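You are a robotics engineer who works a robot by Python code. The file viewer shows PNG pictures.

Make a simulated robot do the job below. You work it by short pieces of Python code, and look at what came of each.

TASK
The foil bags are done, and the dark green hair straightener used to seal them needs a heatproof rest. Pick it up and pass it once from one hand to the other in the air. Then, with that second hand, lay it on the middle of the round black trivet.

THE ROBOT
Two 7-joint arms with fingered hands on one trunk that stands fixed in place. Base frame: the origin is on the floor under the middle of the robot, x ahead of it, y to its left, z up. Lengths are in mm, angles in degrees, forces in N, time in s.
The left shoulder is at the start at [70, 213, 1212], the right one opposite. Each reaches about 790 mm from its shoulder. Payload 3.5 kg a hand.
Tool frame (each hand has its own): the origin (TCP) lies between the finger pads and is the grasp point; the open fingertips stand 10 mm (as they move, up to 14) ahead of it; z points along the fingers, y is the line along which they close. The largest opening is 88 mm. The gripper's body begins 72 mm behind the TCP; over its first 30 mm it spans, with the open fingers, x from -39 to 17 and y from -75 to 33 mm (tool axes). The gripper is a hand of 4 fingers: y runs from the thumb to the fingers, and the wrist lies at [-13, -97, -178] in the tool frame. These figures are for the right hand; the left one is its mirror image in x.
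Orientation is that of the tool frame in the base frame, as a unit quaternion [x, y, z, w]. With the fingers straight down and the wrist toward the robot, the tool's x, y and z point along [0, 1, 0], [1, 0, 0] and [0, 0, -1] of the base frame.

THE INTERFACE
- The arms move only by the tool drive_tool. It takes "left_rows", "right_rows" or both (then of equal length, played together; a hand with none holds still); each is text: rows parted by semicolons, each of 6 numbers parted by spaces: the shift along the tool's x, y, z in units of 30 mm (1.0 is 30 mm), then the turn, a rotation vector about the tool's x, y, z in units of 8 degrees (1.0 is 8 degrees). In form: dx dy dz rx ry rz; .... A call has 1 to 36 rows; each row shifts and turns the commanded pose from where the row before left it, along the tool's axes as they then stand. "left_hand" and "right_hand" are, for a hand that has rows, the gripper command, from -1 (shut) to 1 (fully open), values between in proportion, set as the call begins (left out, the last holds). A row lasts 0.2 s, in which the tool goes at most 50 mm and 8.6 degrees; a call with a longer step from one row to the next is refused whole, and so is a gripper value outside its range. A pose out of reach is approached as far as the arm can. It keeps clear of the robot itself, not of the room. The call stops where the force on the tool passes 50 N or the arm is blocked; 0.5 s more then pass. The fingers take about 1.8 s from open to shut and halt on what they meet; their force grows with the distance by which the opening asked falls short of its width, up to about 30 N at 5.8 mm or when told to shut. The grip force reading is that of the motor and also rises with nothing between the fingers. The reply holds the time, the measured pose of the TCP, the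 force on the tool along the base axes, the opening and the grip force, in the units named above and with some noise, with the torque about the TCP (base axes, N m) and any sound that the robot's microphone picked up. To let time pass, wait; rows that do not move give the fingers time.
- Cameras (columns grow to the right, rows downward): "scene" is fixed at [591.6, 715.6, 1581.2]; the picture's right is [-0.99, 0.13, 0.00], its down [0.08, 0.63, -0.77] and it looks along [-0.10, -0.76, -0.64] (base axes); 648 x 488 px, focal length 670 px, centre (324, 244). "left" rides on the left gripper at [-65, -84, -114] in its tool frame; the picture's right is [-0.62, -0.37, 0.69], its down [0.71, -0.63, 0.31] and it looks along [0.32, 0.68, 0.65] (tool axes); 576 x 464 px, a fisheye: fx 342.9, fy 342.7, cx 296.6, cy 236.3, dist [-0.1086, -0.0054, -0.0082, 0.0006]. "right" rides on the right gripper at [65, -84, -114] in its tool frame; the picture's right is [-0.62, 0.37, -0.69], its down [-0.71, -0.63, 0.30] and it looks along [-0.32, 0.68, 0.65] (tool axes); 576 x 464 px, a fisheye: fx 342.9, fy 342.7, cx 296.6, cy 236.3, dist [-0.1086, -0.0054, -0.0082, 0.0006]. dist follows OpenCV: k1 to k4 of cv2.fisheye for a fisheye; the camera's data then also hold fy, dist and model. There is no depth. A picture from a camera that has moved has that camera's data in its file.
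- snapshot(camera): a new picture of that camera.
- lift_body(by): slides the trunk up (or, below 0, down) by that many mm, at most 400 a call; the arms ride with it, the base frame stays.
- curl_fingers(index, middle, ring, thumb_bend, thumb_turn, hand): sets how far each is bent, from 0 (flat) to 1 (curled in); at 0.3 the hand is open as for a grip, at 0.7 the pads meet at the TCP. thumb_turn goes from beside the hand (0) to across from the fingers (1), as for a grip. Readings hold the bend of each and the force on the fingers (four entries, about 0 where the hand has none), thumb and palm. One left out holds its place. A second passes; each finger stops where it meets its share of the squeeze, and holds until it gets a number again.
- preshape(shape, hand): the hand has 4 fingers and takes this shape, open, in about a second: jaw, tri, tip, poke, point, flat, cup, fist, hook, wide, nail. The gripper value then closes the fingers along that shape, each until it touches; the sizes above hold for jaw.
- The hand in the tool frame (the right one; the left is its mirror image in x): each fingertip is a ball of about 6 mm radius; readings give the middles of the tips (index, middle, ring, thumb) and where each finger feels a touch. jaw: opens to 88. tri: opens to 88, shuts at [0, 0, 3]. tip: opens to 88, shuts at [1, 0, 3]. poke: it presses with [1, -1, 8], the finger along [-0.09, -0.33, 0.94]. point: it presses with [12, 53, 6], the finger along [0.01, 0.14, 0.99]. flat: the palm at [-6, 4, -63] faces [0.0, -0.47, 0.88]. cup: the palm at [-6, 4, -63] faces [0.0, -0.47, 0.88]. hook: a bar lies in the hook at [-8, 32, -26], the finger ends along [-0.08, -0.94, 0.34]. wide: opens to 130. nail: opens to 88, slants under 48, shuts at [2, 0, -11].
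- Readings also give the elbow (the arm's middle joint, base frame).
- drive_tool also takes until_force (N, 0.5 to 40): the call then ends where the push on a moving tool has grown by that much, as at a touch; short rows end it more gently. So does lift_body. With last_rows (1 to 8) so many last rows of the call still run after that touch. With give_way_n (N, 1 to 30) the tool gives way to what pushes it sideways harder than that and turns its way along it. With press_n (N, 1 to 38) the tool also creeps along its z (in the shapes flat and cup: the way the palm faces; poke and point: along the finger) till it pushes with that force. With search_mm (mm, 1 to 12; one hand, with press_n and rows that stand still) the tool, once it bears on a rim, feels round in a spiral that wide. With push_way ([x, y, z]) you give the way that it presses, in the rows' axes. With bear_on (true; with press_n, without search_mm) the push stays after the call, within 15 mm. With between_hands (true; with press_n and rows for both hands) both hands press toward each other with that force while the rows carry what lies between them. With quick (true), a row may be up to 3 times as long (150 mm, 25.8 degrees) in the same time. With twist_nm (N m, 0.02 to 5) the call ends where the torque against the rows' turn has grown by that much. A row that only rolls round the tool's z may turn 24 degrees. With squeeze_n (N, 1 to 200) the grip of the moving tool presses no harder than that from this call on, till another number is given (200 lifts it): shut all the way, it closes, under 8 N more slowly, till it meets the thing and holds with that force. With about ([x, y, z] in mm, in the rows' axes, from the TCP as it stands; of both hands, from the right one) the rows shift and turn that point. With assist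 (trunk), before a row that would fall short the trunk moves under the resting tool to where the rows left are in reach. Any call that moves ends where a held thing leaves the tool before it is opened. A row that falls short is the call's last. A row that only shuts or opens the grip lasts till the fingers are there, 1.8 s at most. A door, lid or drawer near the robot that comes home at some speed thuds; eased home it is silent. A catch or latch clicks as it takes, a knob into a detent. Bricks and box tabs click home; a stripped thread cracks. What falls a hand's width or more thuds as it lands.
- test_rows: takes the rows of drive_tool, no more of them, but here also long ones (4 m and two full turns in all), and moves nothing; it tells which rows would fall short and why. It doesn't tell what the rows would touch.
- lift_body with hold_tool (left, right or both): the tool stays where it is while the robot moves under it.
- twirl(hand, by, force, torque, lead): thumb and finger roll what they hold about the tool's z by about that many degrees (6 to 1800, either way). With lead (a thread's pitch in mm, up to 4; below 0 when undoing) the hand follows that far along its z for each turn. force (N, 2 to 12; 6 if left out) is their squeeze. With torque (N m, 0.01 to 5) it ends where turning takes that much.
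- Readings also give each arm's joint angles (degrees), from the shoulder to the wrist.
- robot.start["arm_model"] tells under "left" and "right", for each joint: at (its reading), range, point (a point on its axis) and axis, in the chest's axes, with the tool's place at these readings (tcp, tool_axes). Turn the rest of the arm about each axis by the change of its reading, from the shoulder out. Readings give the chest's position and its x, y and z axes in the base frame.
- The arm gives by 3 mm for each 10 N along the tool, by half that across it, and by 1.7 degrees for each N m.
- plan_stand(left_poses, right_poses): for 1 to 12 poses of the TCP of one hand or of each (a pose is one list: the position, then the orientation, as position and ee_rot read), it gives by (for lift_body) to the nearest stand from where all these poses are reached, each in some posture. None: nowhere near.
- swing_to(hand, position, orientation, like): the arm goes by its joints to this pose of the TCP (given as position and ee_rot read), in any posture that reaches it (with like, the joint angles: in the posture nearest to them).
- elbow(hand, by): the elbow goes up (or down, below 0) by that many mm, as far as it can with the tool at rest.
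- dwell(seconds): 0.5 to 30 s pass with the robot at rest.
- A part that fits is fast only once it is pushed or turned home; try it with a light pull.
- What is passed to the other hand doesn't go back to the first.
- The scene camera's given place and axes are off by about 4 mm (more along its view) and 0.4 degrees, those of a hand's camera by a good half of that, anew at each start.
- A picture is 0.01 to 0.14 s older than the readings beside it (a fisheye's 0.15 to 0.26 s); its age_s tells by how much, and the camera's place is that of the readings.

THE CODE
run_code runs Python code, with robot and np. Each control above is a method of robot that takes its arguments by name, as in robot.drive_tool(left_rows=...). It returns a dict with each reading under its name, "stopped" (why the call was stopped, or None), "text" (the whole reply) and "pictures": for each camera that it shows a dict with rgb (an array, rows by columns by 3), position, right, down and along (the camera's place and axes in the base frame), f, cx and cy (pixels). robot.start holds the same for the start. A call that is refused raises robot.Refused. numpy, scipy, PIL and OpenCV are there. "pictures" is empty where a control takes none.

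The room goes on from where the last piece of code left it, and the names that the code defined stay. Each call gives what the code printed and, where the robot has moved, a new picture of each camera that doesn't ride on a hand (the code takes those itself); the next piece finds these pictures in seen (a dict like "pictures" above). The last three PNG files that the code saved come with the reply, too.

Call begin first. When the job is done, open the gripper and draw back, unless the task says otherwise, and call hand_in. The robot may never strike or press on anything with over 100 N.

Request:
begin()

```text
The code runs in /workdir/runs/start0.
time: 0.0
left_position: [454.6, 304.8, 1143.4]
left_ee_rot: [0.707, 0.707, 0.0, -0.001]
left_wrist_force: [0.3, 0.0, -0.4]
left_moment: [0.03, 0.03, 0.0]
left_opening: 87.8
left_grip_force: 0.0
left_shape: jaw
left_bend: [0.3, 0.3, 0.3, 0.3, 0.97]
left_finger forces: [0.0, 0.1, 0.0, 0.0, 0.1, 0.0]
left_fingertips: [[-5.2, 49.2, 1.9], [9.5, 49.7, 3.3], [22.7, 49.8, 0.2], [-0.2, -50.4, 1.5]]
left_joint angles: [164.6, -10.4, -37.6, 124.5, -35.4, -10.1, -11.1]
left_elbow: [170.5, 178.8, 1488.2]
right_position: [555.4, -90.5, 1204.1]
right_ee_rot: [0.706, 0.708, 0.0, -0.001]
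right_wrist_force: [0.1, -0.7, -0.1]
right_moment: [-0.01, 0.02, -0.01]
right_opening: 87.5
right_grip_force: 0.0
right_shape: jaw
right_bend: [0.3, 0.3, 0.3, 0.3, 0.97]
right_finger forces: [0.0, 0.0, 0.1, 0.0, 0.1, 0.1]
right_fingertips: [[5.1, 49.6, 2.1], [-9.2, 49.7, 2.6], [-23.2, 49.4, -0.2], [0.5, -50.1, 0.8]]
right_joint angles: [152.3, 9.8, 41.6, 93.6, 45.0, -22.3, -8.0]
right_elbow: [223.4, -242.5, 1461.9]
trunk travel left (down, up): [-775.0, 65.0]
chest position: [4.1, 0.0, 1212.2]
chest axes: [[1.0, 0.0004, -0.0027], [-0.0004, 1.0, -0.0003], [0.0027, 0.0003, 1.0]]
at 0 s; pictures: scene
```

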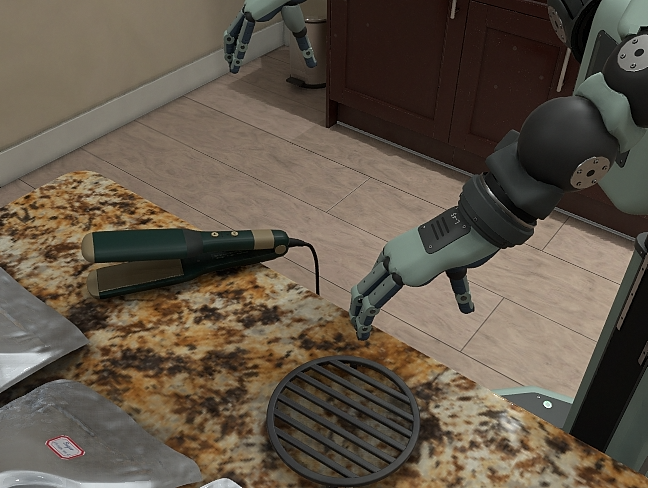

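```python
from PIL import Image
import json
print(robot.start.keys())
print({k:v for k,v in robot.start.items() if k not in ('pictures','text')})
def snap(c,name=None,scale=1):
    r=robot.snapshot(camera=c)
    p=r['pictures'][c]
    im=Image.fromarray(p['rgb'])
    if scale!=1: im=im.resize((int(im.width*scale),int(im.height*scale)),Image.LANCZOS)
    im.save((name or c)+'.png')
    return p
S0=snap('scene',scale=2);L0=snap('left',scale=2);R0=snap('right',scale=2)
for p in (S0,L0,R0): print({k:v for k,v in p.items() if k!='rgb'})
```

```text
dict_keys(['stopped', 'text', 'time', 'left_position', 'left_ee_rot', 'left_wrist_force', 'left_moment', 'left_opening', 'left_grip_force', 'left_shape', 'left_bend', 'left_finger forces', 'left_fingertips', 'left_joint angles', 'left_elbow', 'right_position', 'right_ee_rot', 'right_wrist_force', 'right_moment', 'right_opening', 'right_grip_force', 'right_shape', 'right_bend', 'right_finger forces', 'right_fingertips', 'right_joint angles', 'right_elbow', 'trunk travel left (down, up)', 'chest position', 'chest axes', 'pictures', 'arm_model'])
{'stopped': None, 'time': 0.0, 'left_position': [454.6, 304.8, 1143.4], 'left_ee_rot': [0.707, 0.707, 0.0, -0.001], 'left_wrist_force': [0.3, 0.0, -0.4], 'left_moment': [0.03, 0.03, 0.0], 'left_opening': 87.8, 'left_grip_force': 0.0, 'left_shape': 'jaw', 'left_bend': [0.3, 0.3, 0.3, 0.3, 0.97], 'left_finger forces': [0.0, 0.1, 0.0, 0.0, 0.1, 0.0], 'left_fingertips': [[-5.2, 49.2, 1.9], [9.5, 49.7, 3.3], [22.7, 49.8, 0.2], [-0.2, -50.4, 1.5]], 'left_joint angles': [164.6, -10.4, -37.6, 124.5, -35.4, -10.1, -11.1], 'left_elbow': [170.5, 178.8, 1488.2], 'right_position': [555.4, -90.5, 1204.1], 'right_ee_rot': [0.706, 0.708, 0.0, -0.001], 'right_wrist_force': [0.1, -0.7, -0.1], 'right_moment':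 [-0.01, 0.02, -0.01], 'right_opening': 87.5, 'right_grip_force': 0.0, 'right_shape': 'jaw', 'right_bend': [0.3, 0.3, 0.3, 0.3, 0.97], 'right_finger forces': [0.0, 0.0, 0.1, 0.0, 0.1, 0.1], 'right_fingertips': [[5.1, 49.6, 2.1], [-9.2, 49.7, 2.6], [-23.2, 49.4, -0.2], [0.5, -50.1, 0.8]], 'right_joint angles': [152.3, 9.8, 41.6, 93.6, 45.0, -22.3, -8.0], 'right_elbow': [223.4, -242.5, 1461.9], 'trunk travel left (down, up)': [-775.0, 65.0], 'chest position': [4.1, 0.0, 1212.2], 'chest axes': [[1.0, 0.0004, -0.0027], [-0.0004, 1.0, -0.0003], [0.0027, 0.0003, 1.0]], 'arm_model': {'left': {'at': [164.56, -10.44, -37.55, 124.48, -35.44, -10.06, -11.1], 'range': [[-66.0, 170.0], [-23.0, 147.0], [-147.0, 147.0], [2.0, 144.0], [-84.0, 84.0], [-115.0, 115.0], [-172.0, 172.0]], 'point': [[66.7, 145.0, 0.4], [66.7, 212.5, 0.4], [89.6, 196.4, 84.4], [166.2, 176.3, 277.4], [297.8, 314.0, 160.6], [350.8, 316.5, 111.5], [384.1, 316.6, 67.7]], 'axis': [[0.0, -1.0, -0.0003], [-0.9646, -0.0001, 0.2636], [-0.2593, 0.1814, -0.9486], [-0.5501, 0.7796, 0.2995], [0.6631, 0.1898, 0.7241], [0.1539, -0.9812, 0.1163], [-0.6055, -0.0006, 0.7959]], 'slides': [False, False, False, False, False, False, False], 'tcp': [448.5, 304.0, -65.9], 'tool_axes': [[-0.0006, 1.0, 0.0003], [1.0, 0.0006, 0.0046], [0.0046, 0.0003, -1.0]]}, 'right': {'at': [152.35, 9.75, 41.58, 93.62, 44.97, -22.33, -7.96], 'range': [[-66.0, 170.0], [-23.0, 147.0], [-147.0, 147.0], [2.0, 144.0], [-84.0, 84.0], [-115.0, 115.0], [-172.0, 172.0]], 'point': [[66.7, -145.8, 0.3], [66.7, -213.3, 0.3], [107.0, -228.3, 77.7], [221.7, -244.4, 251.1], [388.0, -101.1, 209.4], [450.1, -104.8, 172.6], [483.4, -104.8, 128.9]], 'axis': [[0.0, -1.0, -0.0003], [0.8871, 0.0002, -0.4617], [0.455, -0.1697, 0.8742], [-0.5302, 0.7371, 0.419], [-0.4993, 0.128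, -0.8569], [-0.1092, -0.9904, -0.0843], [0.6054, 0.001, -0.7959]], 'slides': [False, False, False, False, False, False, False], 'tcp': [547.8, -92.0, -4.7], 'tool_axes': [[-0.0009, 1.0, 0.0006], [1.0, 0.0009, 0.0045], [0.0045, 0.0006, -1.0]]}}}
{'position': array([ 591.6,  715.6, 1581.2]), 'right': array([-0.9917,  0.1289,  0.    ]), 'down': array([ 0.0824,  0.6338, -0.7691]), 'along': array([-0.0992, -0.7626, -0.6392]), 'f': 669.5, 'cx': 324.0, 'cy': 244.0, 'age_s': 0.097}
{'position': array([ 371.2,  240.6, 1257.1]), 'right': array([-0.3697, -0.6195, -0.6924]), 'down': array([-0.6311,  0.7145, -0.3022]), 'along': array([ 0.682 ,  0.3252, -0.6551]), 'f': 342.9, 'cx': 296.6, 'cy': 236.3, 'fy': 342.7, 'dist': array([-0.1086, -0.0054, -0.0082,  0.0006]), 'model': 'fisheye', 'age_s': 0.259}
{'position': array([ 470.8,  -25.9, 1317.8]), 'right': array([ 0.3691, -0.62  ,  0.6924]), 'down': array([-0.6307, -0.7143, -0.3033]), 'along': array([ 0.6826, -0.3247, -0.6546]), 'f': 342.9, 'cx': 296.6, 'cy': 236.3, 'fy': 342.7, 'dist': array([-0.1086, -0.0054, -0.0082,  0.0006]), 'model': 'fisheye', 'age_s': 0.192}
at 0 s; pictures: scene.png, left.png, right.png
```

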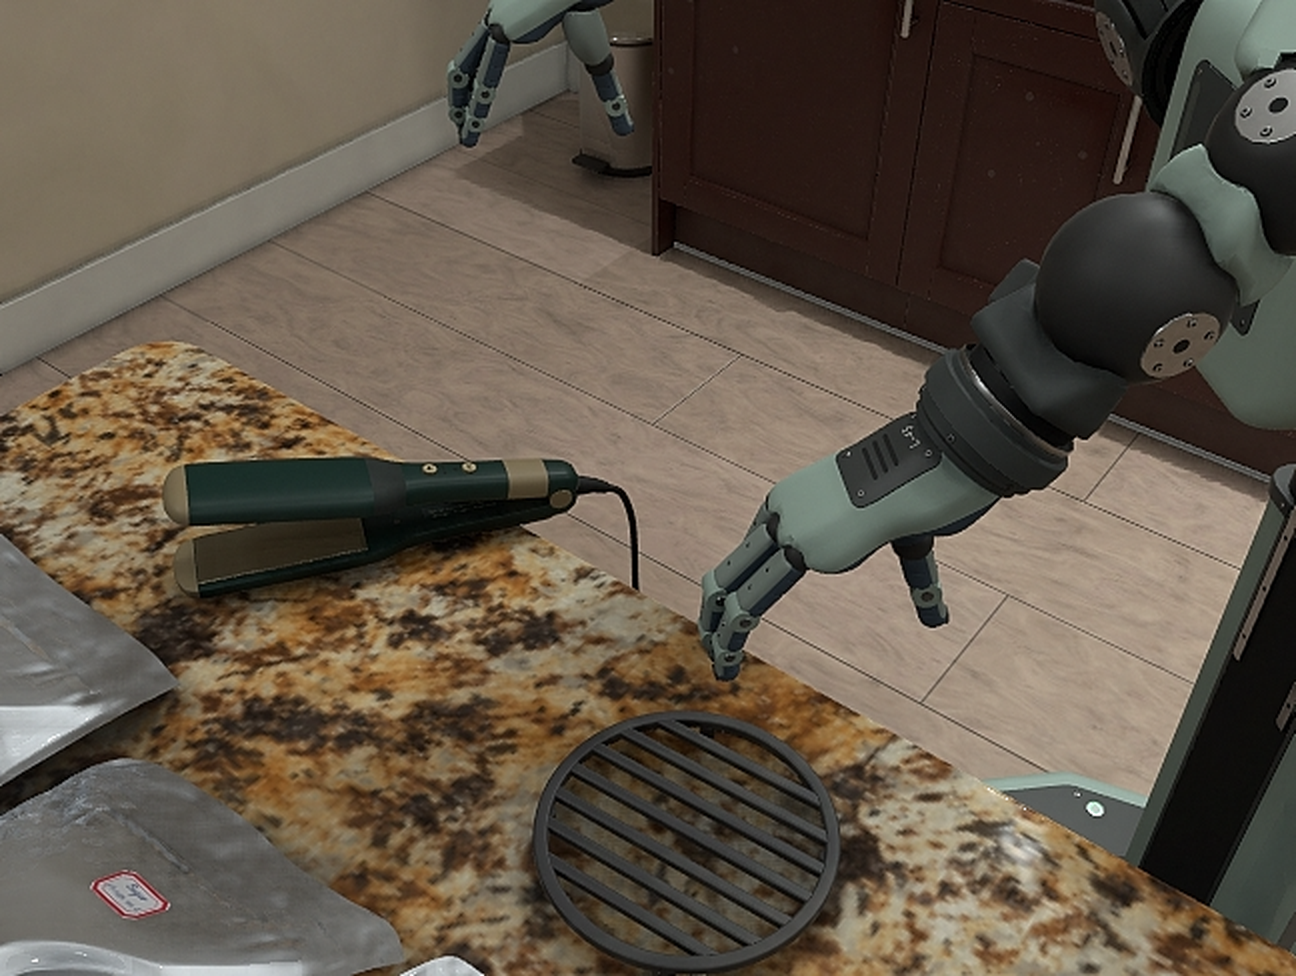

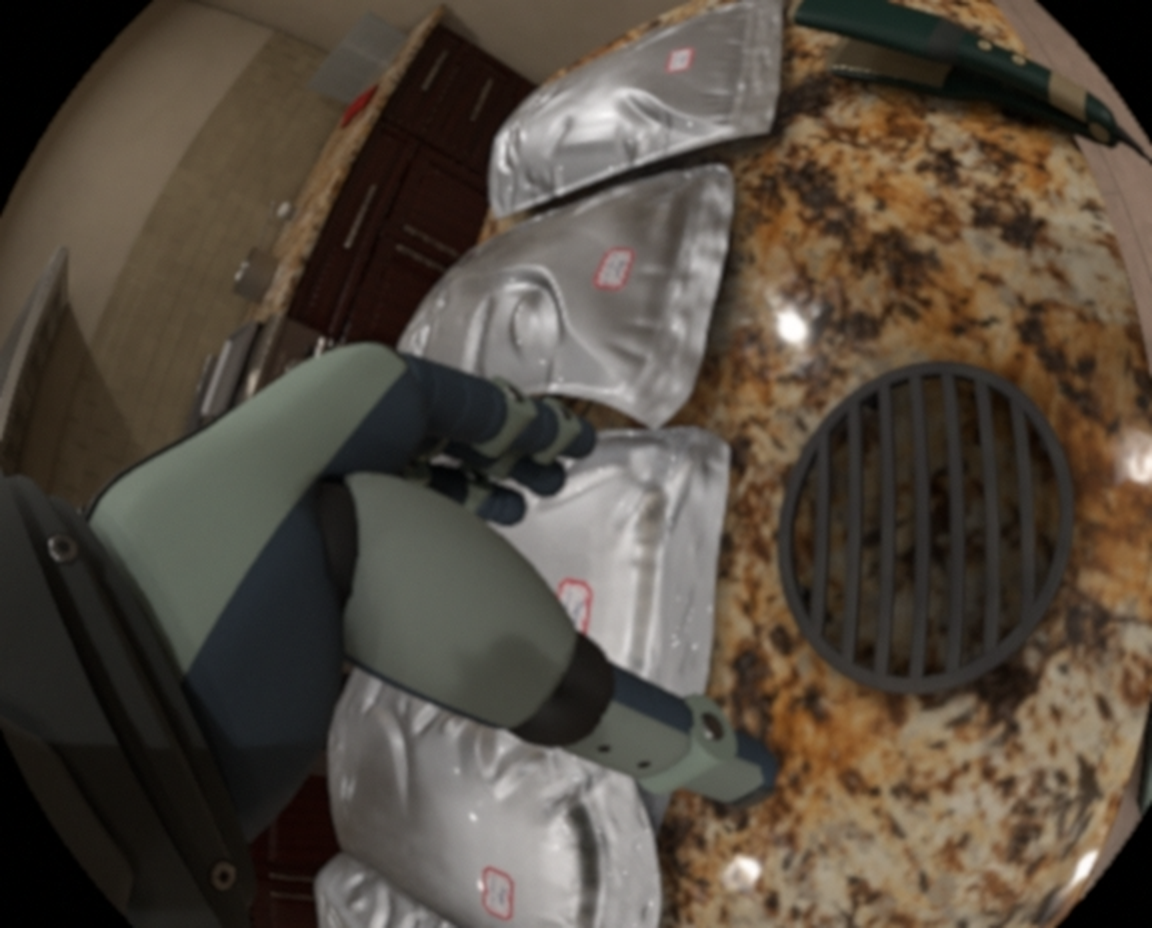

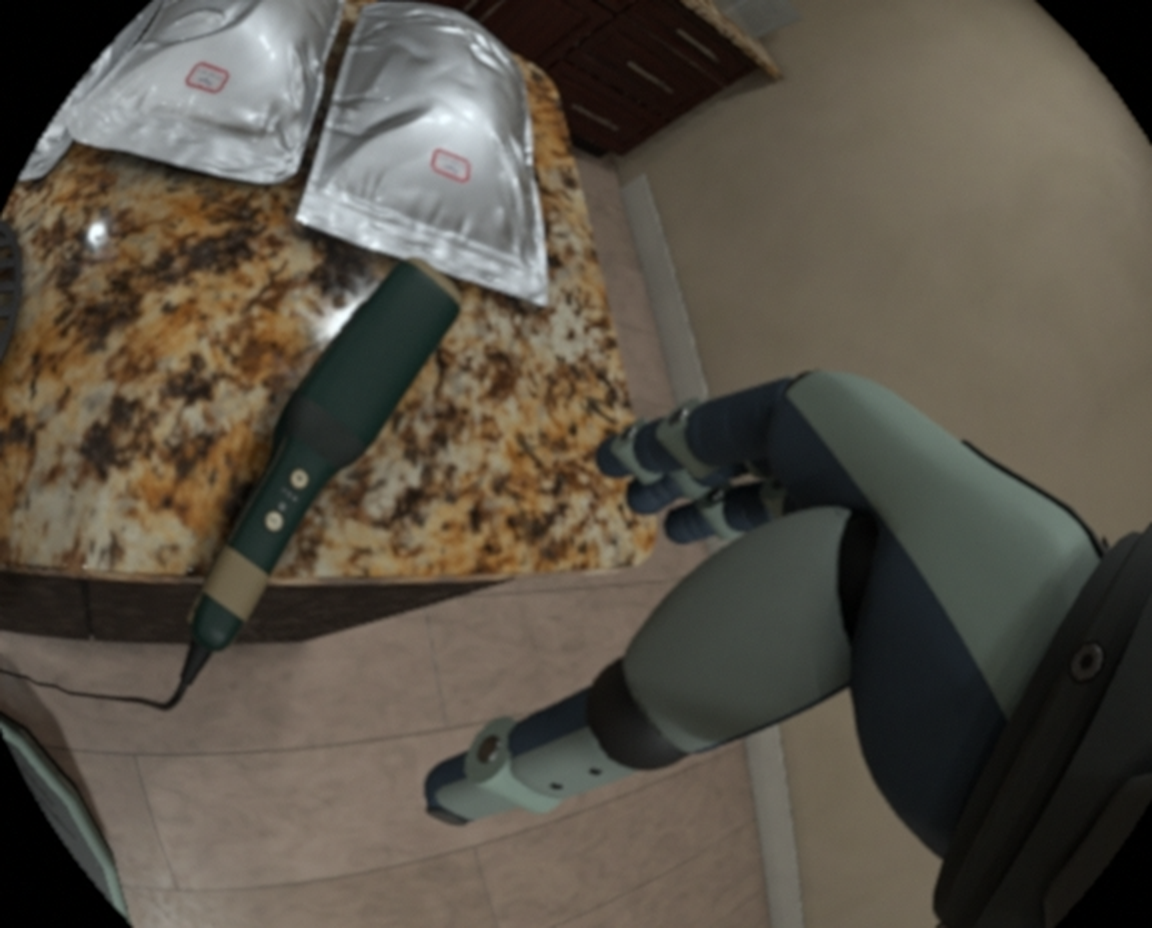

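```python
import cv2
from scipy.spatial.transform import Rotation as Rot
np.set_printoptions(precision=2,suppress=True,linewidth=150)
def ray(p,u,v):
    if p.get('model')=='fisheye':
        K=np.array([[p['f'],0,p['cx']],[0,p['fy'],p['cy']],[0,0,1]])
        xd=(u-p['cx'])/p['f']; yd=(v-p['cy'])/p['fy']
        td=np.hypot(xd,yd); k=p['dist']; t=td
        for i in range(30):
            f=t*(1+k[0]*t**2+k[1]*t**4+k[2]*t**6+k[3]*t**8)-td
            df=1+3*k[0]*t**2+5*k[1]*t**4+7*k[2]*t**6+9*k[3]*t**8
            t-=f/df
        d=np.array([np.sin(t)*xd/td,np.sin(t)*yd/td,np.cos(t)])
    else:
        d=np.array([(u-p['cx'])/p['f'],(v-p['cy'])/p['f'],1.])
    d=d[0]*p['right']+d[1]*p['down']+d[2]*p['along']
    return np.array(p['position'],float),d/np.linalg.norm(d)
def proj(p,X):
    X=np.array(X,float)-p['position']
    c=np.array([X@p['right'],X@p['down'],X@p['along']])
    if p.get('model')=='fisheye':
        r=np.hypot(c[0],c[1]); t=np.arctan2(r,c[2]); k=p['dist']
        td=t*(1+k[0]*t**2+k[1]*t**4+k[2]*t**6+k[3]*t**8)
        return np.array([p['cx']+p['f']*td*c[0]/r,p['cy']+p['fy']*td*c[1]/r])
    return np.array([p['cx']+p['f']*c[0]/c[2],p['cy']+p['f']*c[1]/c[2]])
def tri(*obs):
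    A=np.zeros((3,3));b=np.zeros(3);rs=[]
    for p,u,v in obs:
        o,d=ray(p,u,v);M=np.eye(3)-np.outer(d,d);A+=M;b+=M@o;rs.append((o,M))
    X=np.linalg.solve(A,b)
    return X,[round(float(np.linalg.norm(M@(X-o))),1) for o,M in rs]
def onz(p,u,v,z):
    o,d=ray(p,u,v);return o+d*(z-o[2])/d[2]
def crop(p,box,name,s=5):
    im=Image.fromarray(p['rgb']).crop(box);im=im.resize((im.width*s,im.height*s),Image.BICUBIC);im.save(name+'.png')
print('btn1',tri((S0,430/2,468/2),(R0,299/2,479/2),(L0,986/2,46/2)))
print('btn2',tri((S0,469/2,467/2),(R0,274/2,521/2),(L0,1019/2,60/2)))
print('cord root',tri((S0,580/2,483/2),(R0,203/2,648/2),(L0,1117/2,135/2)))
print('bag corner',tri((S0,177/2,683/2),(R0,297/2,219/2),(L0,773/2,133/2)))
print('trivet ctr',tri((S0,686/2,838/2),(L0,932/2,525/2)))
crop(S0,(70,205,340,320),'a',5)
crop(R0,(60,110,260,370),'b',4)
crop(L0,(380,0,576,100),'c',6)
```

```text
btn1 (array([647.75, -40.66, 977.6 ]), [4.5, 2.4, 2.8])
btn2 (array([620.52, -45.88, 972.13]), [4.0, 2.4, 2.6])
cord root (array([541.79, -60.05, 935.98]), [4.2, 2.1, 5.3])
bag corner (array([811.67, 106.58, 934.59]), [6.3, 3.1, 3.3])
trivet ctr (array([506.21, 251.73, 921.02]), [3.0, 3.0])
at 0 s; pictures: a.png, b.png, c.png
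```

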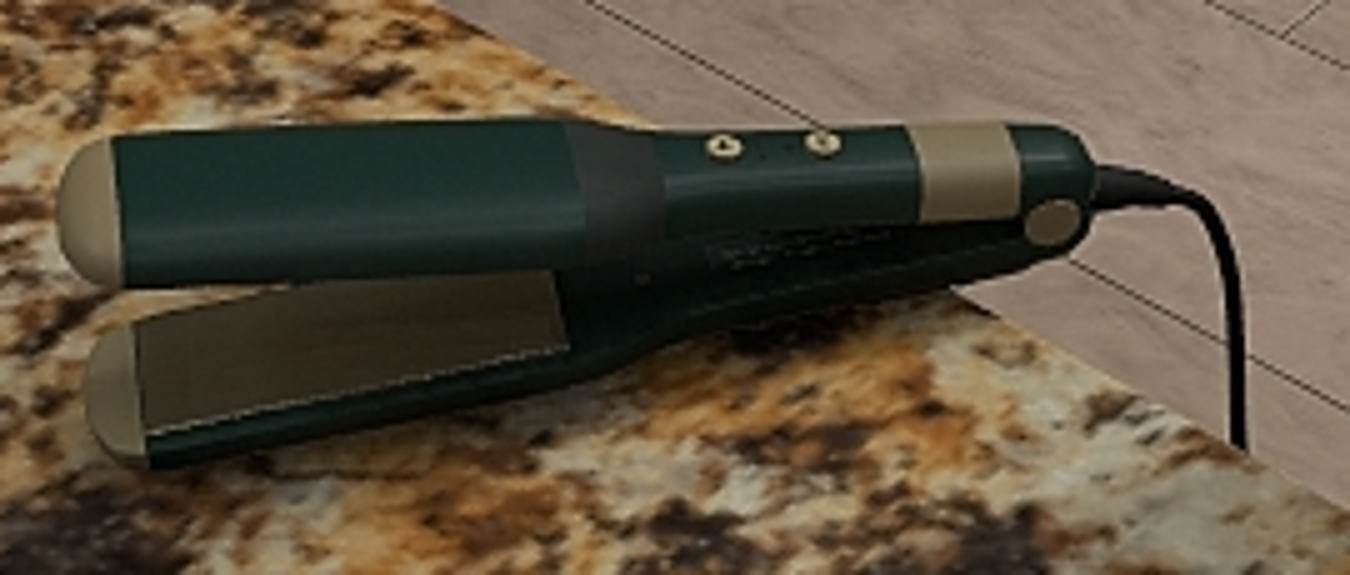

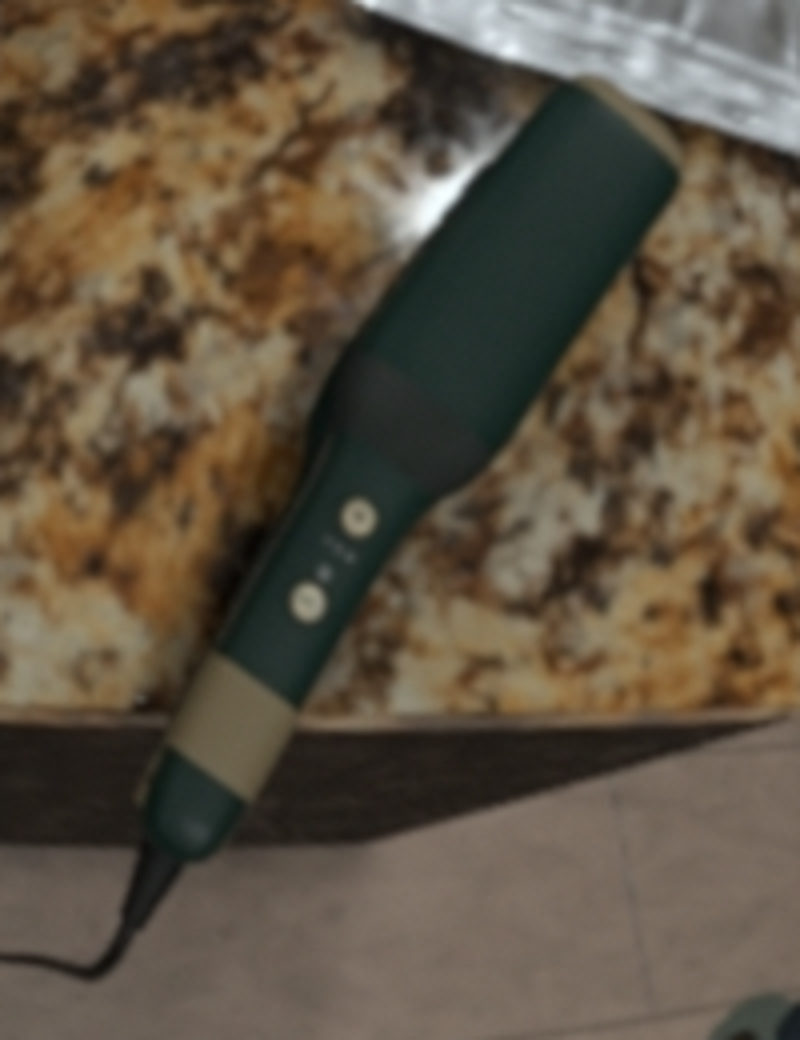

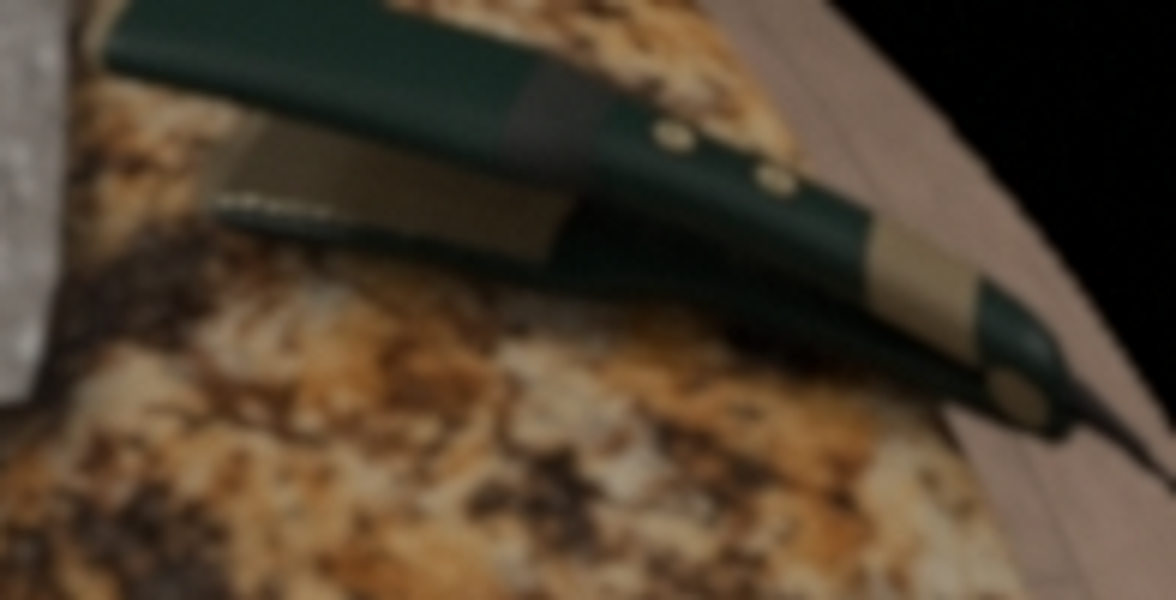

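```python
def projN(p,X):
    X=X-p['position']
    c=np.stack([X@p['right'],X@p['down'],X@p['along']],-1)
    if p.get('model')=='fisheye':
        r=np.hypot(c[...,0],c[...,1])+1e-9; t=np.arctan2(r,c[...,2]); k=p['dist']
        td=t*(1+k[0]*t**2+k[1]*t**4+k[2]*t**6+k[3]*t**8)
        td=np.where(t>1.3,10,td)
        return np.stack([p['cx']+p['f']*td*c[...,0]/r,p['cy']+p['fy']*td*c[...,1]/r],-1)
    return np.stack([p['cx']+p['f']*c[...,0]/c[...,2],p['cy']+p['f']*c[...,1]/c[...,2]],-1)
def ortho(p,z,xr=(300,950),yr=(-300,500),res=1.0,grid=True):
    xs=np.arange(xr[1],xr[0],-res);ys=np.arange(yr[1],yr[0],-res)
    X,Y=np.meshgrid(xs,ys,indexing='ij')
    uv=projN(p,np.stack([X,Y,np.full_like(X,z)],-1).astype(float)).astype(np.float32)
    im=cv2.remap(p['rgb'],uv[...,0],uv[...,1],cv2.INTER_CUBIC)
    if grid:
        im=im.copy()
        for x in range(int(np.ceil(xr[0]/50))*50,xr[1],50):
            r=int((xr[1]-x)/res);cv2.line(im,(0,r),(im.shape[1],r),(0,255,255),1) if x%100==0 else None;cv2.putText(im,str(x),(0,r-2),0,0.4,(255,255,0),1)
        for y in range(int(np.ceil(yr[0]/50))*50,yr[1],50):
            c=int((yr[1]-y)/res);cv2.line(im,(c,0),(c,im.shape[0]),(0,255,255),1) if y%100==0 else None;cv2.putText(im,str(y),(c+2,12),0,0.4,(255,255,0),1)
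    return im
def hp(im):
    g=cv2.cvtColor(im,cv2.COLOR_RGB2GRAY).astype(np.float32);return cv2.GaussianBlur(g,(0,0),2)-cv2.GaussianBlur(g,(0,0),12)
for (a,b,n) in ((S0,R0,'SR'),(S0,L0,'SL'),(L0,R0,'LR')):
  for z in (900,910,920):
    A=hp(ortho(a,z,(600,740),(30,150),grid=False));B=hp(ortho(b,z,(570,770),(0,180),grid=False))
    m=cv2.matchTemplate(B,A,cv2.TM_CCOEFF_NORMED);_,mx,_,loc=cv2.minMaxLoc(m)
    print(n,z,round(mx,2),'dy',-(loc[0]-30),'dx',-(loc[1]-30))
Image.fromarray(ortho(S0,910)).save('a.png');Image.fromarray(ortho(L0,910)).save('b.png');Image.fromarray(ortho(R0,910)).save('c.png')
```

```text
SR 900 0.97 dy 26 dx 0
SR 910 0.96 dy 14 dx -4
SR 920 0.94 dy 1 dx -8
SL 900 0.95 dy 16 dx 10
SL 910 0.96 dy 11 dx 2
SL 920 0.95 dy 6 dx -5
LR 900 0.97 dy 10 dx -10
LR 910 0.98 dy 3 dx -6
LR 920 0.98 dy -5 dx -2
at 0 s; pictures: a.png, b.png, c.png
```

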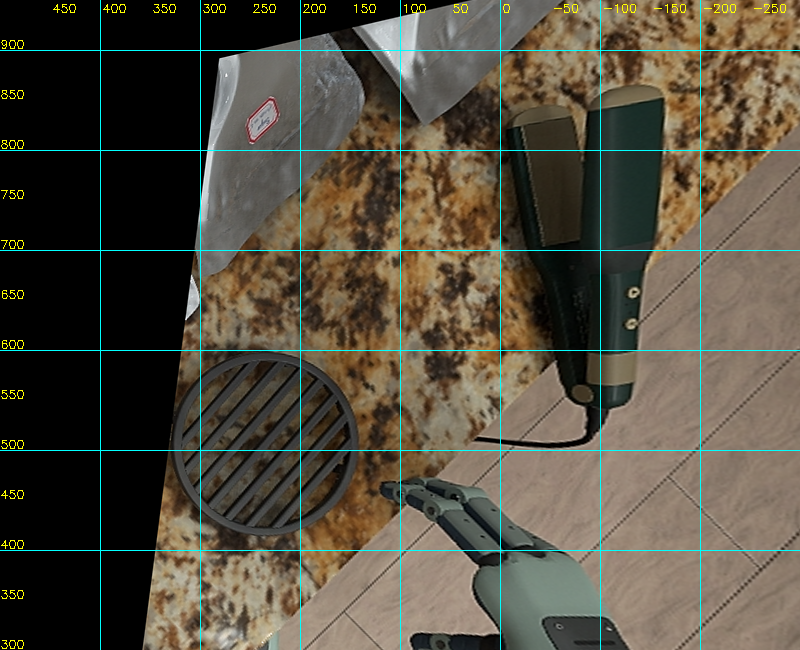

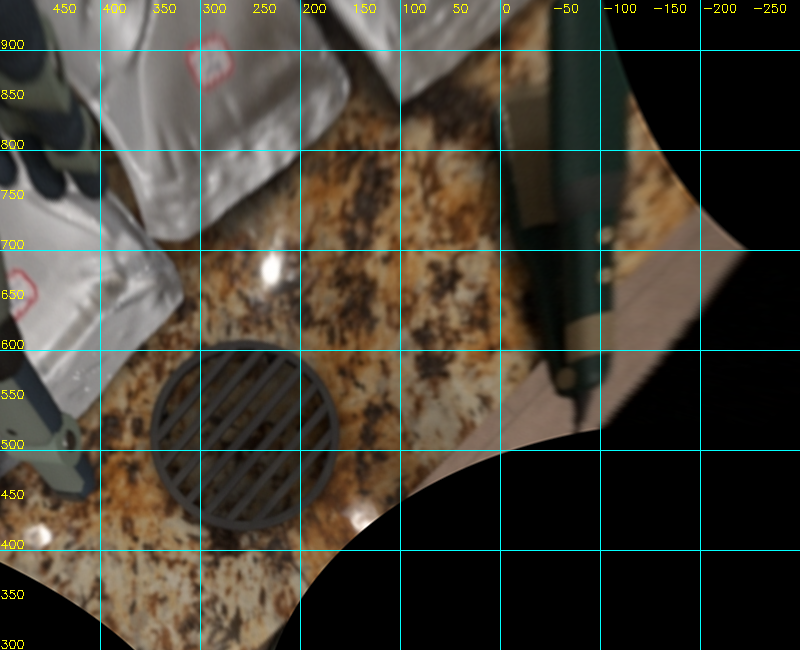

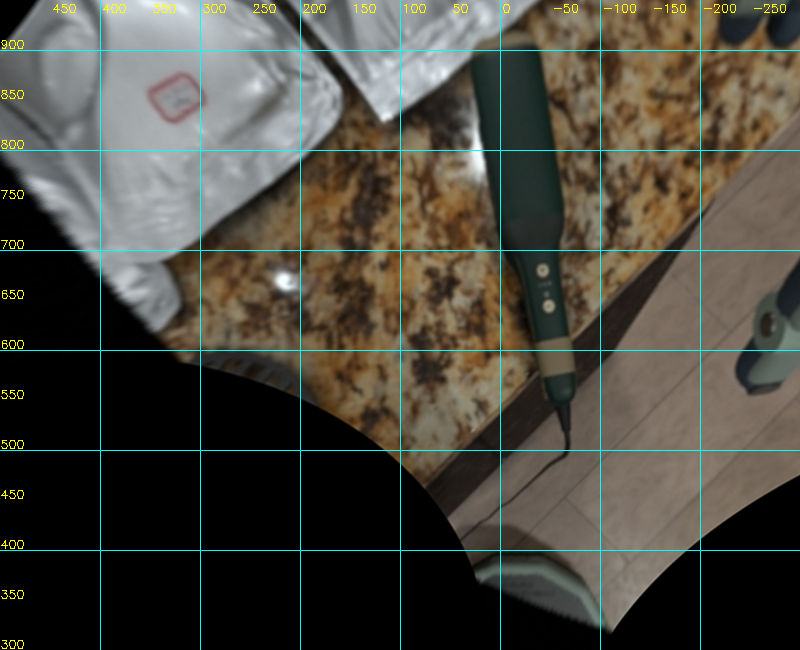

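```python
ST=dict(robot.start)
def upd(r):
    global ST
    for k,v in r.items():
        if k!='pictures': ST[k]=v
    return r
def pose(h): return np.array(ST[h+'_position'],float),Rot.from_quat(ST[h+'_ee_rot'])
R_DOWN=Rot.from_matrix(np.array([[0,1,0],[1,0,0],[0,0,-1]]).T)
def ori(yaw,tx=0,ty=0):
    # yaw about base z, then tilt about tool y (closing axis), then about tool x
    return Rot.from_euler('z',yaw,degrees=True)*R_DOWN*Rot.from_euler('y',ty,degrees=True)*Rot.from_euler('x',tx,degrees=True)
def mkrows(p0,r0,p1,r1,n):
    rv=(r0.inv()*r1).as_rotvec(); rows=[]
    for i in range(n):
        ri=r0*Rot.from_rotvec(rv*i/n)
        d=ri.inv().apply((p1-p0)/n)/30
        rows.append(list(d)+list(np.degrees(rv/n)/8))
    return rows
def txt(rows): return '; '.join(' '.join('%.4f'%x for x in r) for r in rows)
def nsteps(p0,r0,p1,r1,step,ang):
    return int(max(1,np.ceil(np.linalg.norm(p1-p0)/step),np.ceil(np.degrees((r0.inv()*r1).magnitude())/ang)))
def show(h):
    print(h,'t',ST['time'],'pos',ST[h+'_position'],'q',ST[h+'_ee_rot'],'F',ST[h+'_wrist_force'],'M',ST[h+'_moment'],'open',ST[h+'_opening'],'grip',ST[h+'_grip_force'],'ff',ST[h+'_finger forces'],'J',ST[h+'_joint angles'],'elb',ST[h+'_elbow'],'stopped',ST['stopped'])
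def move(h,p1=None,r1=None,step=25,ang=5,test=False,grip=None,hold=0,**kw):
    p0,r0=pose(h); p1=p0 if p1 is None else np.array(p1,float); r1=r0 if r1 is None else r1
    n=min(36-hold,nsteps(p0,r0,p1,r1,step,ang)); rows=mkrows(p0,r0,p1,r1,n)+[[0]*6]*hold
    a={h+'_rows':txt(rows)}
    if test:
        r=robot.test_rows(**a);print(r['text']);return r
    if grip is not None: a[h+'_hand']=grip
    r=upd(robot.drive_tool(**a,**kw));show(h)
    for l in r['text'].split('\n'):
        if any(w in l.lower() for w in ('sound','short','stop','heard','touch')): print('  >>',l)
    return r
move('right',[620,-48,1130],ori(100),test=True)
move('right',[620,-48,950],ori(100),test=True)
move('left',[520,250,950],ori(-80),test=True)
move('left',[520,250,950],ori(-50),test=True)
move('left',[600,60,1080],ori(-80),test=True)
```

```text
every row is in reach
right fingertips at the last pose, as now bent (base frame): [[604.0, -2.0, 1128.0], [618.0, 1.0, 1127.0], [632.0, 4.0, 1130.0], [626.0, -99.0, 1130.0]]
every row is in reach
right fingertips at the last pose, as now bent (base frame): [[605.0, -2.0, 948.0], [618.0, 1.0, 947.0], [632.0, 4.0, 950.0], [627.0, -99.0, 950.0]]
every row is in reach
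left fingertips at the last pose, as now bent (base frame): [[523.0, 200.0, 948.0], [537.0, 202.0, 947.0], [550.0, 204.0, 950.0], [510.0, 299.0, 949.0]]
every row is in reach
left fingertips at the last pose, as now bent (base frame): [[547.0, 209.0, 948.0], [558.0, 217.0, 947.0], [569.0, 226.0, 950.0], [487.0, 288.0, 949.0]]
every row is in reach
left fingertips at the last pose, as now bent (base frame): [[603.0, 10.0, 1079.0], [616.0, 12.0, 1078.0], [630.0, 14.0, 1081.0], [590.0, 109.0, 1080.0]]
at 0 s; pictures: scene
```

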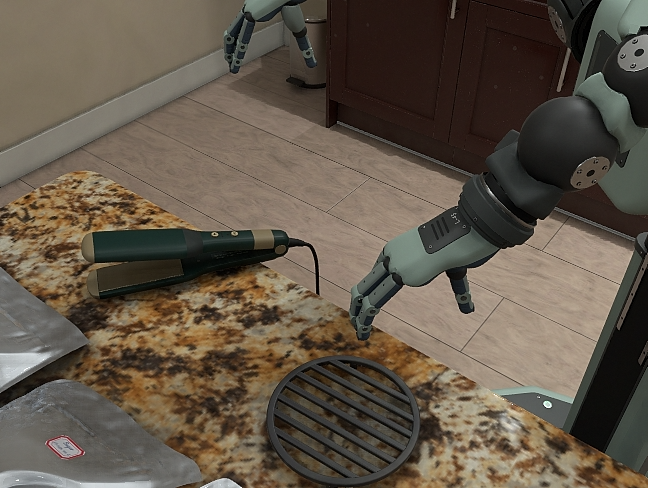

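```python
move('right',[600,-70,1100],ori(100),hold=2)
R1=snap('right','a',2)
move('left',[560,170,1060],ori(-70),hold=2)
L1=snap('left','b',2)
S1=snap('scene','c',2)
```

```text
right t 5.3 pos [598.6, -71.8, 1100.4] q [-0.086, 0.996, 0.0, 0.0] F [0.0, 0.2, 0.6] M [0.0, -0.01, 0.01] open 87.5 grip 0.1 ff [0.1, 0.1, 0.0, 0.0, 0.0, 0.0] J [116.6, 10.0, 34.4, 49.2, -7.6, -73.7, -83.7] elb [338.9, -247.6, 1323.7] stopped None
left t 9.8 pos [558.4, 169.5, 1060.9] q [0.985, 0.175, 0.003, 0.003] F [0.7, 1.0, -0.4] M [-0.03, 0.0, -0.01] open 87.8 grip 0.1 ff [0.0, 0.1, 0.0, 0.1, 0.1, 0.0] J [131.9, 4.0, -17.6, 80.8, -57.8, -29.4, -44.3] elb [308.1, 241.9, 1385.6] stopped None
at 10 s; pictures: scene, a.png, b.png, c.png
```

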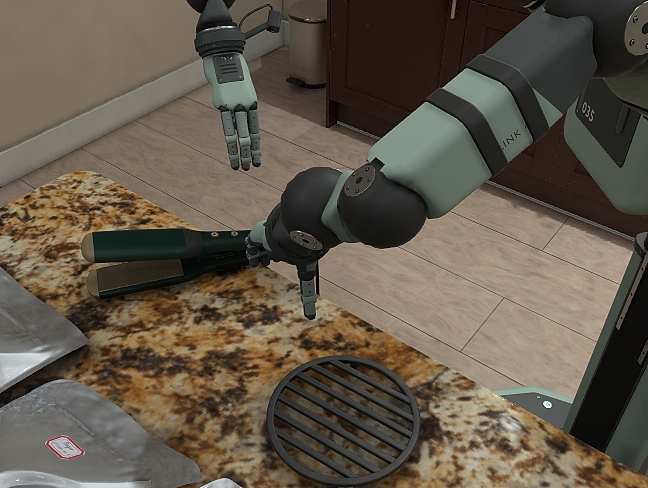

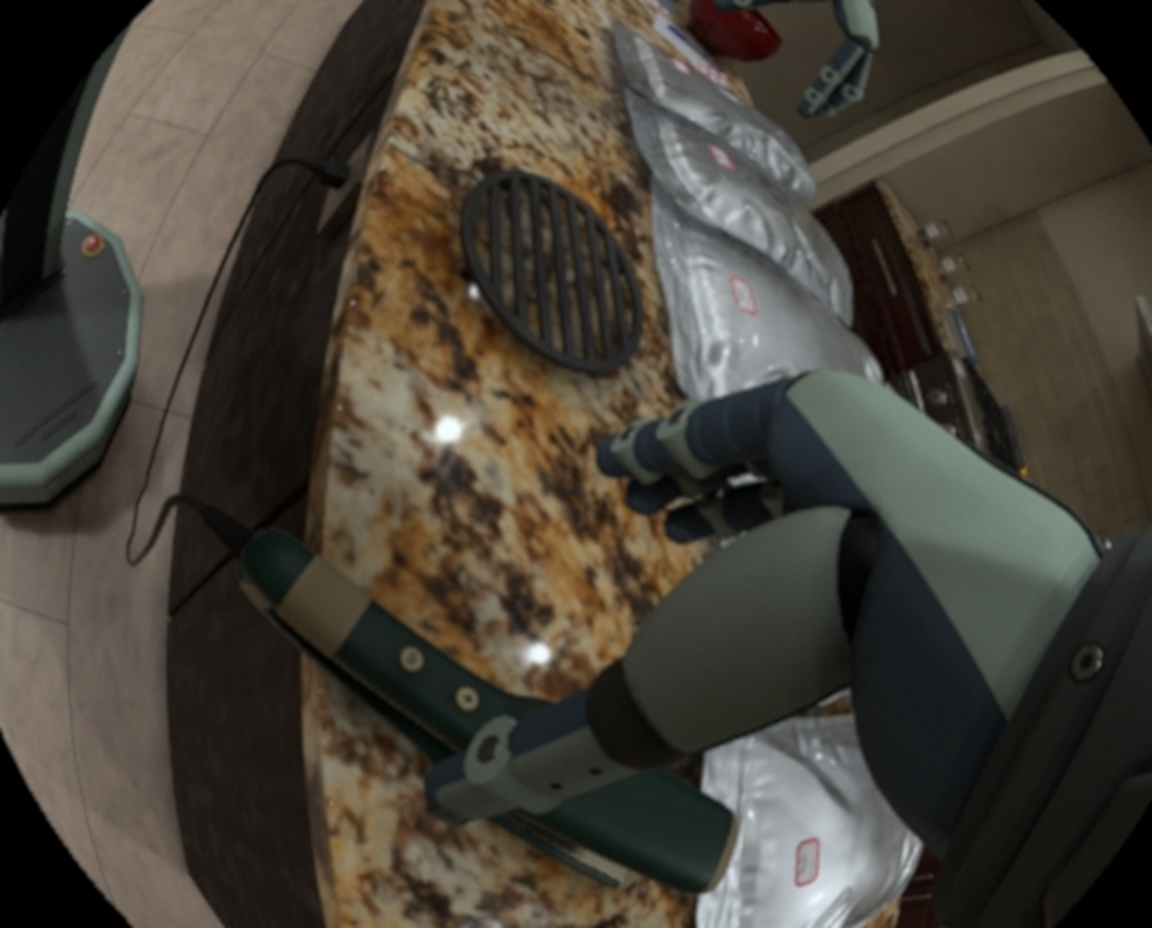

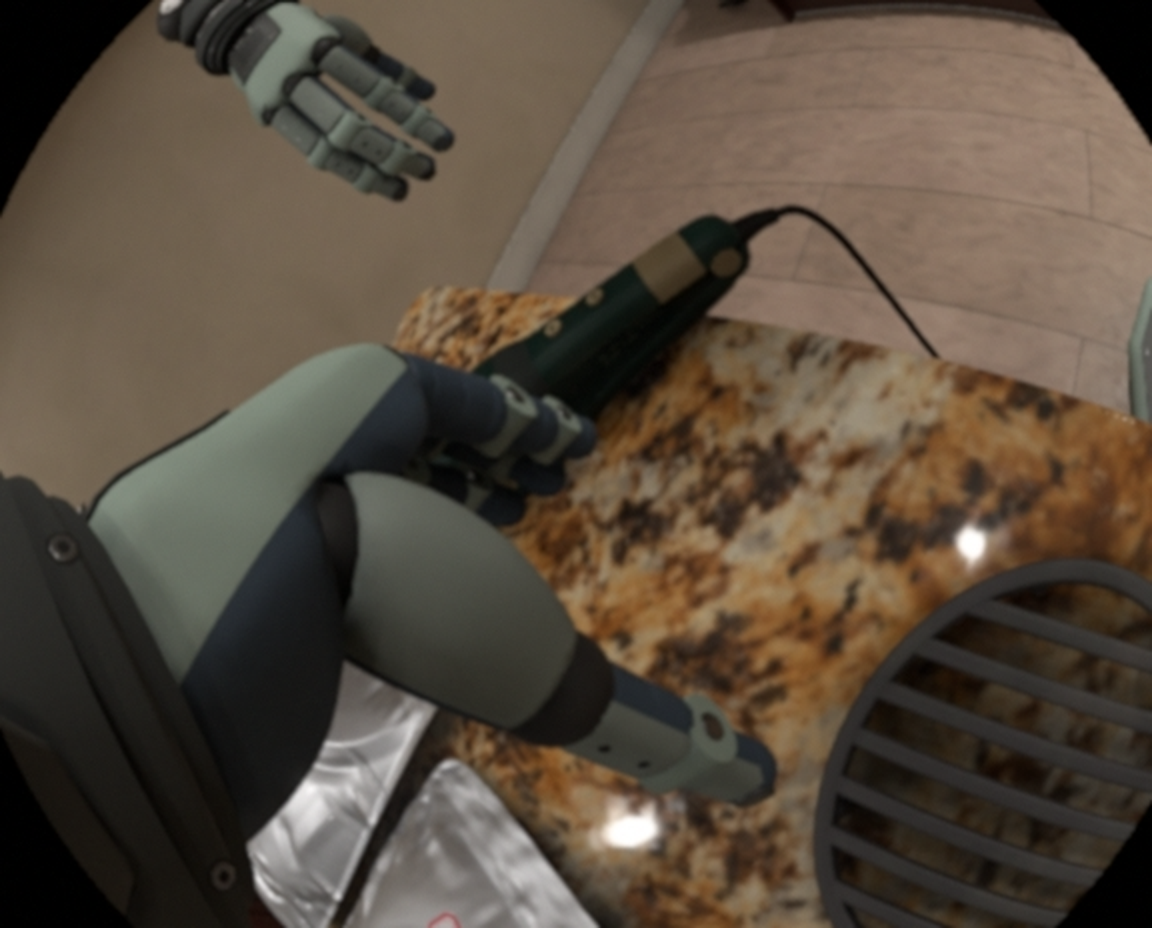

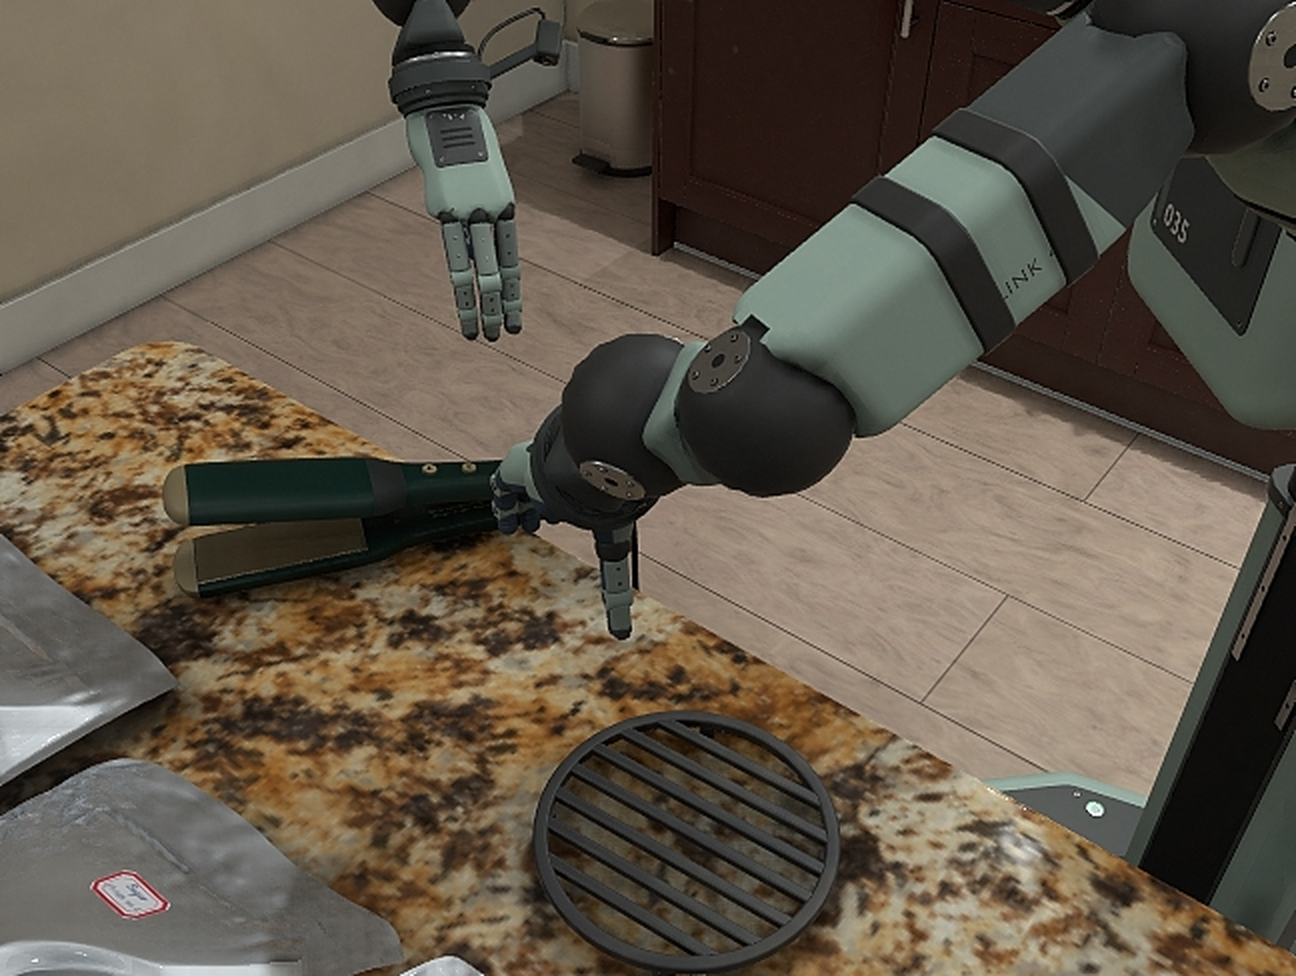

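```python
b1=tri((R0,299/2,479/2),(R1,467/2,699/2),(L1,553/2,328/2));print('btn1',b1)
b2=tri((R0,274/2,521/2),(R1,412/2,659/2),(L1,594/2,297/2));print('btn2',b2)
print('hinge L',tri((L1,726/2,262/2),(L0,380+1018/6,398/6),(S0,70+1052/5,205+222/5)))
print('root',tri((R0,203/2,648/2),(R1,243/2,543/2),(L1,737/2,232/2)))
move('right',[560,-230,1060],ori(80,tx=-20),test=True)
for tx in (-30,30):
    r=ori(80,tx=tx);print(tx,r.apply([0,0,1]),r.apply([65,-84,-114]),r.apply([-13,-97,-178]))
```

```text
btn1 (array([648.79, -41.43, 973.49]), [1.7, 1.6, 0.6])
btn2 (array([620.97, -46.76, 968.26]), [1.6, 1.6, 0.6])
hinge L (array([556.16, -44.79, 935.94]), [2.4, 2.3, 3.8])
root (array([541.79, -62.77, 931.2 ]), [1.0, 0.9, 0.5])
every row is in reach
right fingertips at the last pose, as now bent (base frame): [[562.0, -183.0, 1075.0], [576.0, -184.0, 1074.0], [590.0, -187.0, 1077.0], [551.0, -276.0, 1042.0]]
-30 [ 0.09  0.49 -0.87] [ -86.54 -116.49   56.73] [ -17.24 -172.63  105.65]
30 [-0.09 -0.49 -0.87] [-66.75  -4.22 140.73] [ 13.67   2.66 202.65]
at 10 s; pictures: scene
```

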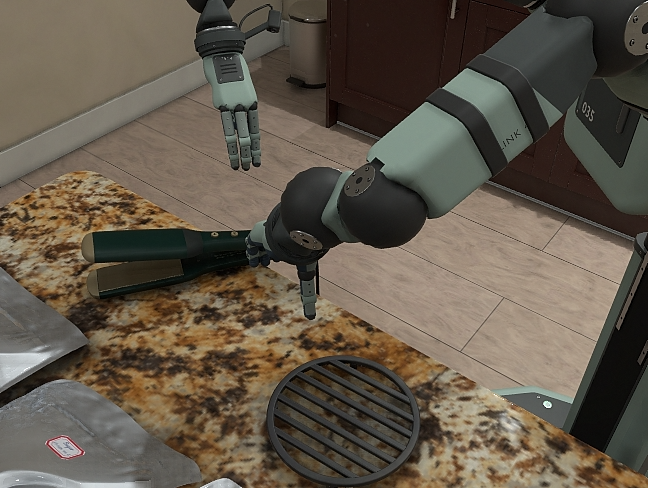

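```python
move('right',[670,-180,1080],ori(85,tx=-45),test=True)
move('right',[670,-180,1080],ori(85,tx=-45))
move('right',[690,-170,1000],ori(85,tx=-45),hold=2)
R2=snap('right','a',2)
move('left',[660,130,1040],ori(-80,tx=-30),hold=2)
L2=snap('left','b',2)
```

```text
right hand would fall short: row 7, 8, 9, 10 (row 7: the arm is stretched; short by 5.0 mm and 1.0 degrees; no clear posture reaches the last pose from here; it does with the tool turned by [-2.0, -21.0, -21.0] degrees about the base axes; with assist the robot looks for a place from which the rows are in reach)
right fingertips at the last pose, as now bent (base frame): [[667.0, -143.0, 1113.0], [681.0, -143.0, 1113.0], [695.0, -146.0, 1115.0], [666.0, -214.0, 1044.0]]
right t 12.0 pos [647.8, -144.3, 1086.1] q [-0.003, 0.965, 0.262, 0.012] F [-0.4, 0.8, 0.7] M [-0.02, -0.02, 0.01] open 87.5 grip 0.0 ff [0.0, 0.0, 0.1, 0.0, 0.0, 0.0] J [90.0, 14.7, 66.7, 9.7, -1.7, -93.0, -95.5] elb [360.8, -262.3, 1198.3] stopped None
  >> right hand out of reach, approached as far as the arm can: row 7 (row 7: the arm is stretched; short by 5.0 mm and 1.0 degrees)
right t 12.7 pos [648.6, -145.0, 1083.1] q [-0.002, 0.964, 0.265, 0.013] F [-0.4, 0.1, -0.5] M [0.02, 0.02, 0.01] open 87.5 grip 0.1 ff [0.1, 0.1, 0.0, 0.0, 0.0, 0.0] J [89.7, 15.2, 67.1, 10.5, -1.7, -92.7, -96.0] elb [359.1, -263.9, 1199.5] stopped None
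  >> right hand out of reach, approached as far as the arm can: row 1 (row 1: the arm is stretched; short by 22.0 mm and 3.0 degrees)
left t 14.8 pos [661.6, 130.6, 1039.5] q [0.963, 0.084, 0.019, 0.257] F [0.7, -0.6, 0.9] M [-0.01, -0.04, 0.0] open 87.8 grip 0.0 ff [0.0, 0.0, 0.0, 0.0, 0.1, 0.0] J [84.5, 18.3, 60.6, 17.5, -31.9, -76.3, -67.6] elb [352.8, 283.0, 1171.5] stopped None
at 15 s; pictures: scene, a.png, b.png
```

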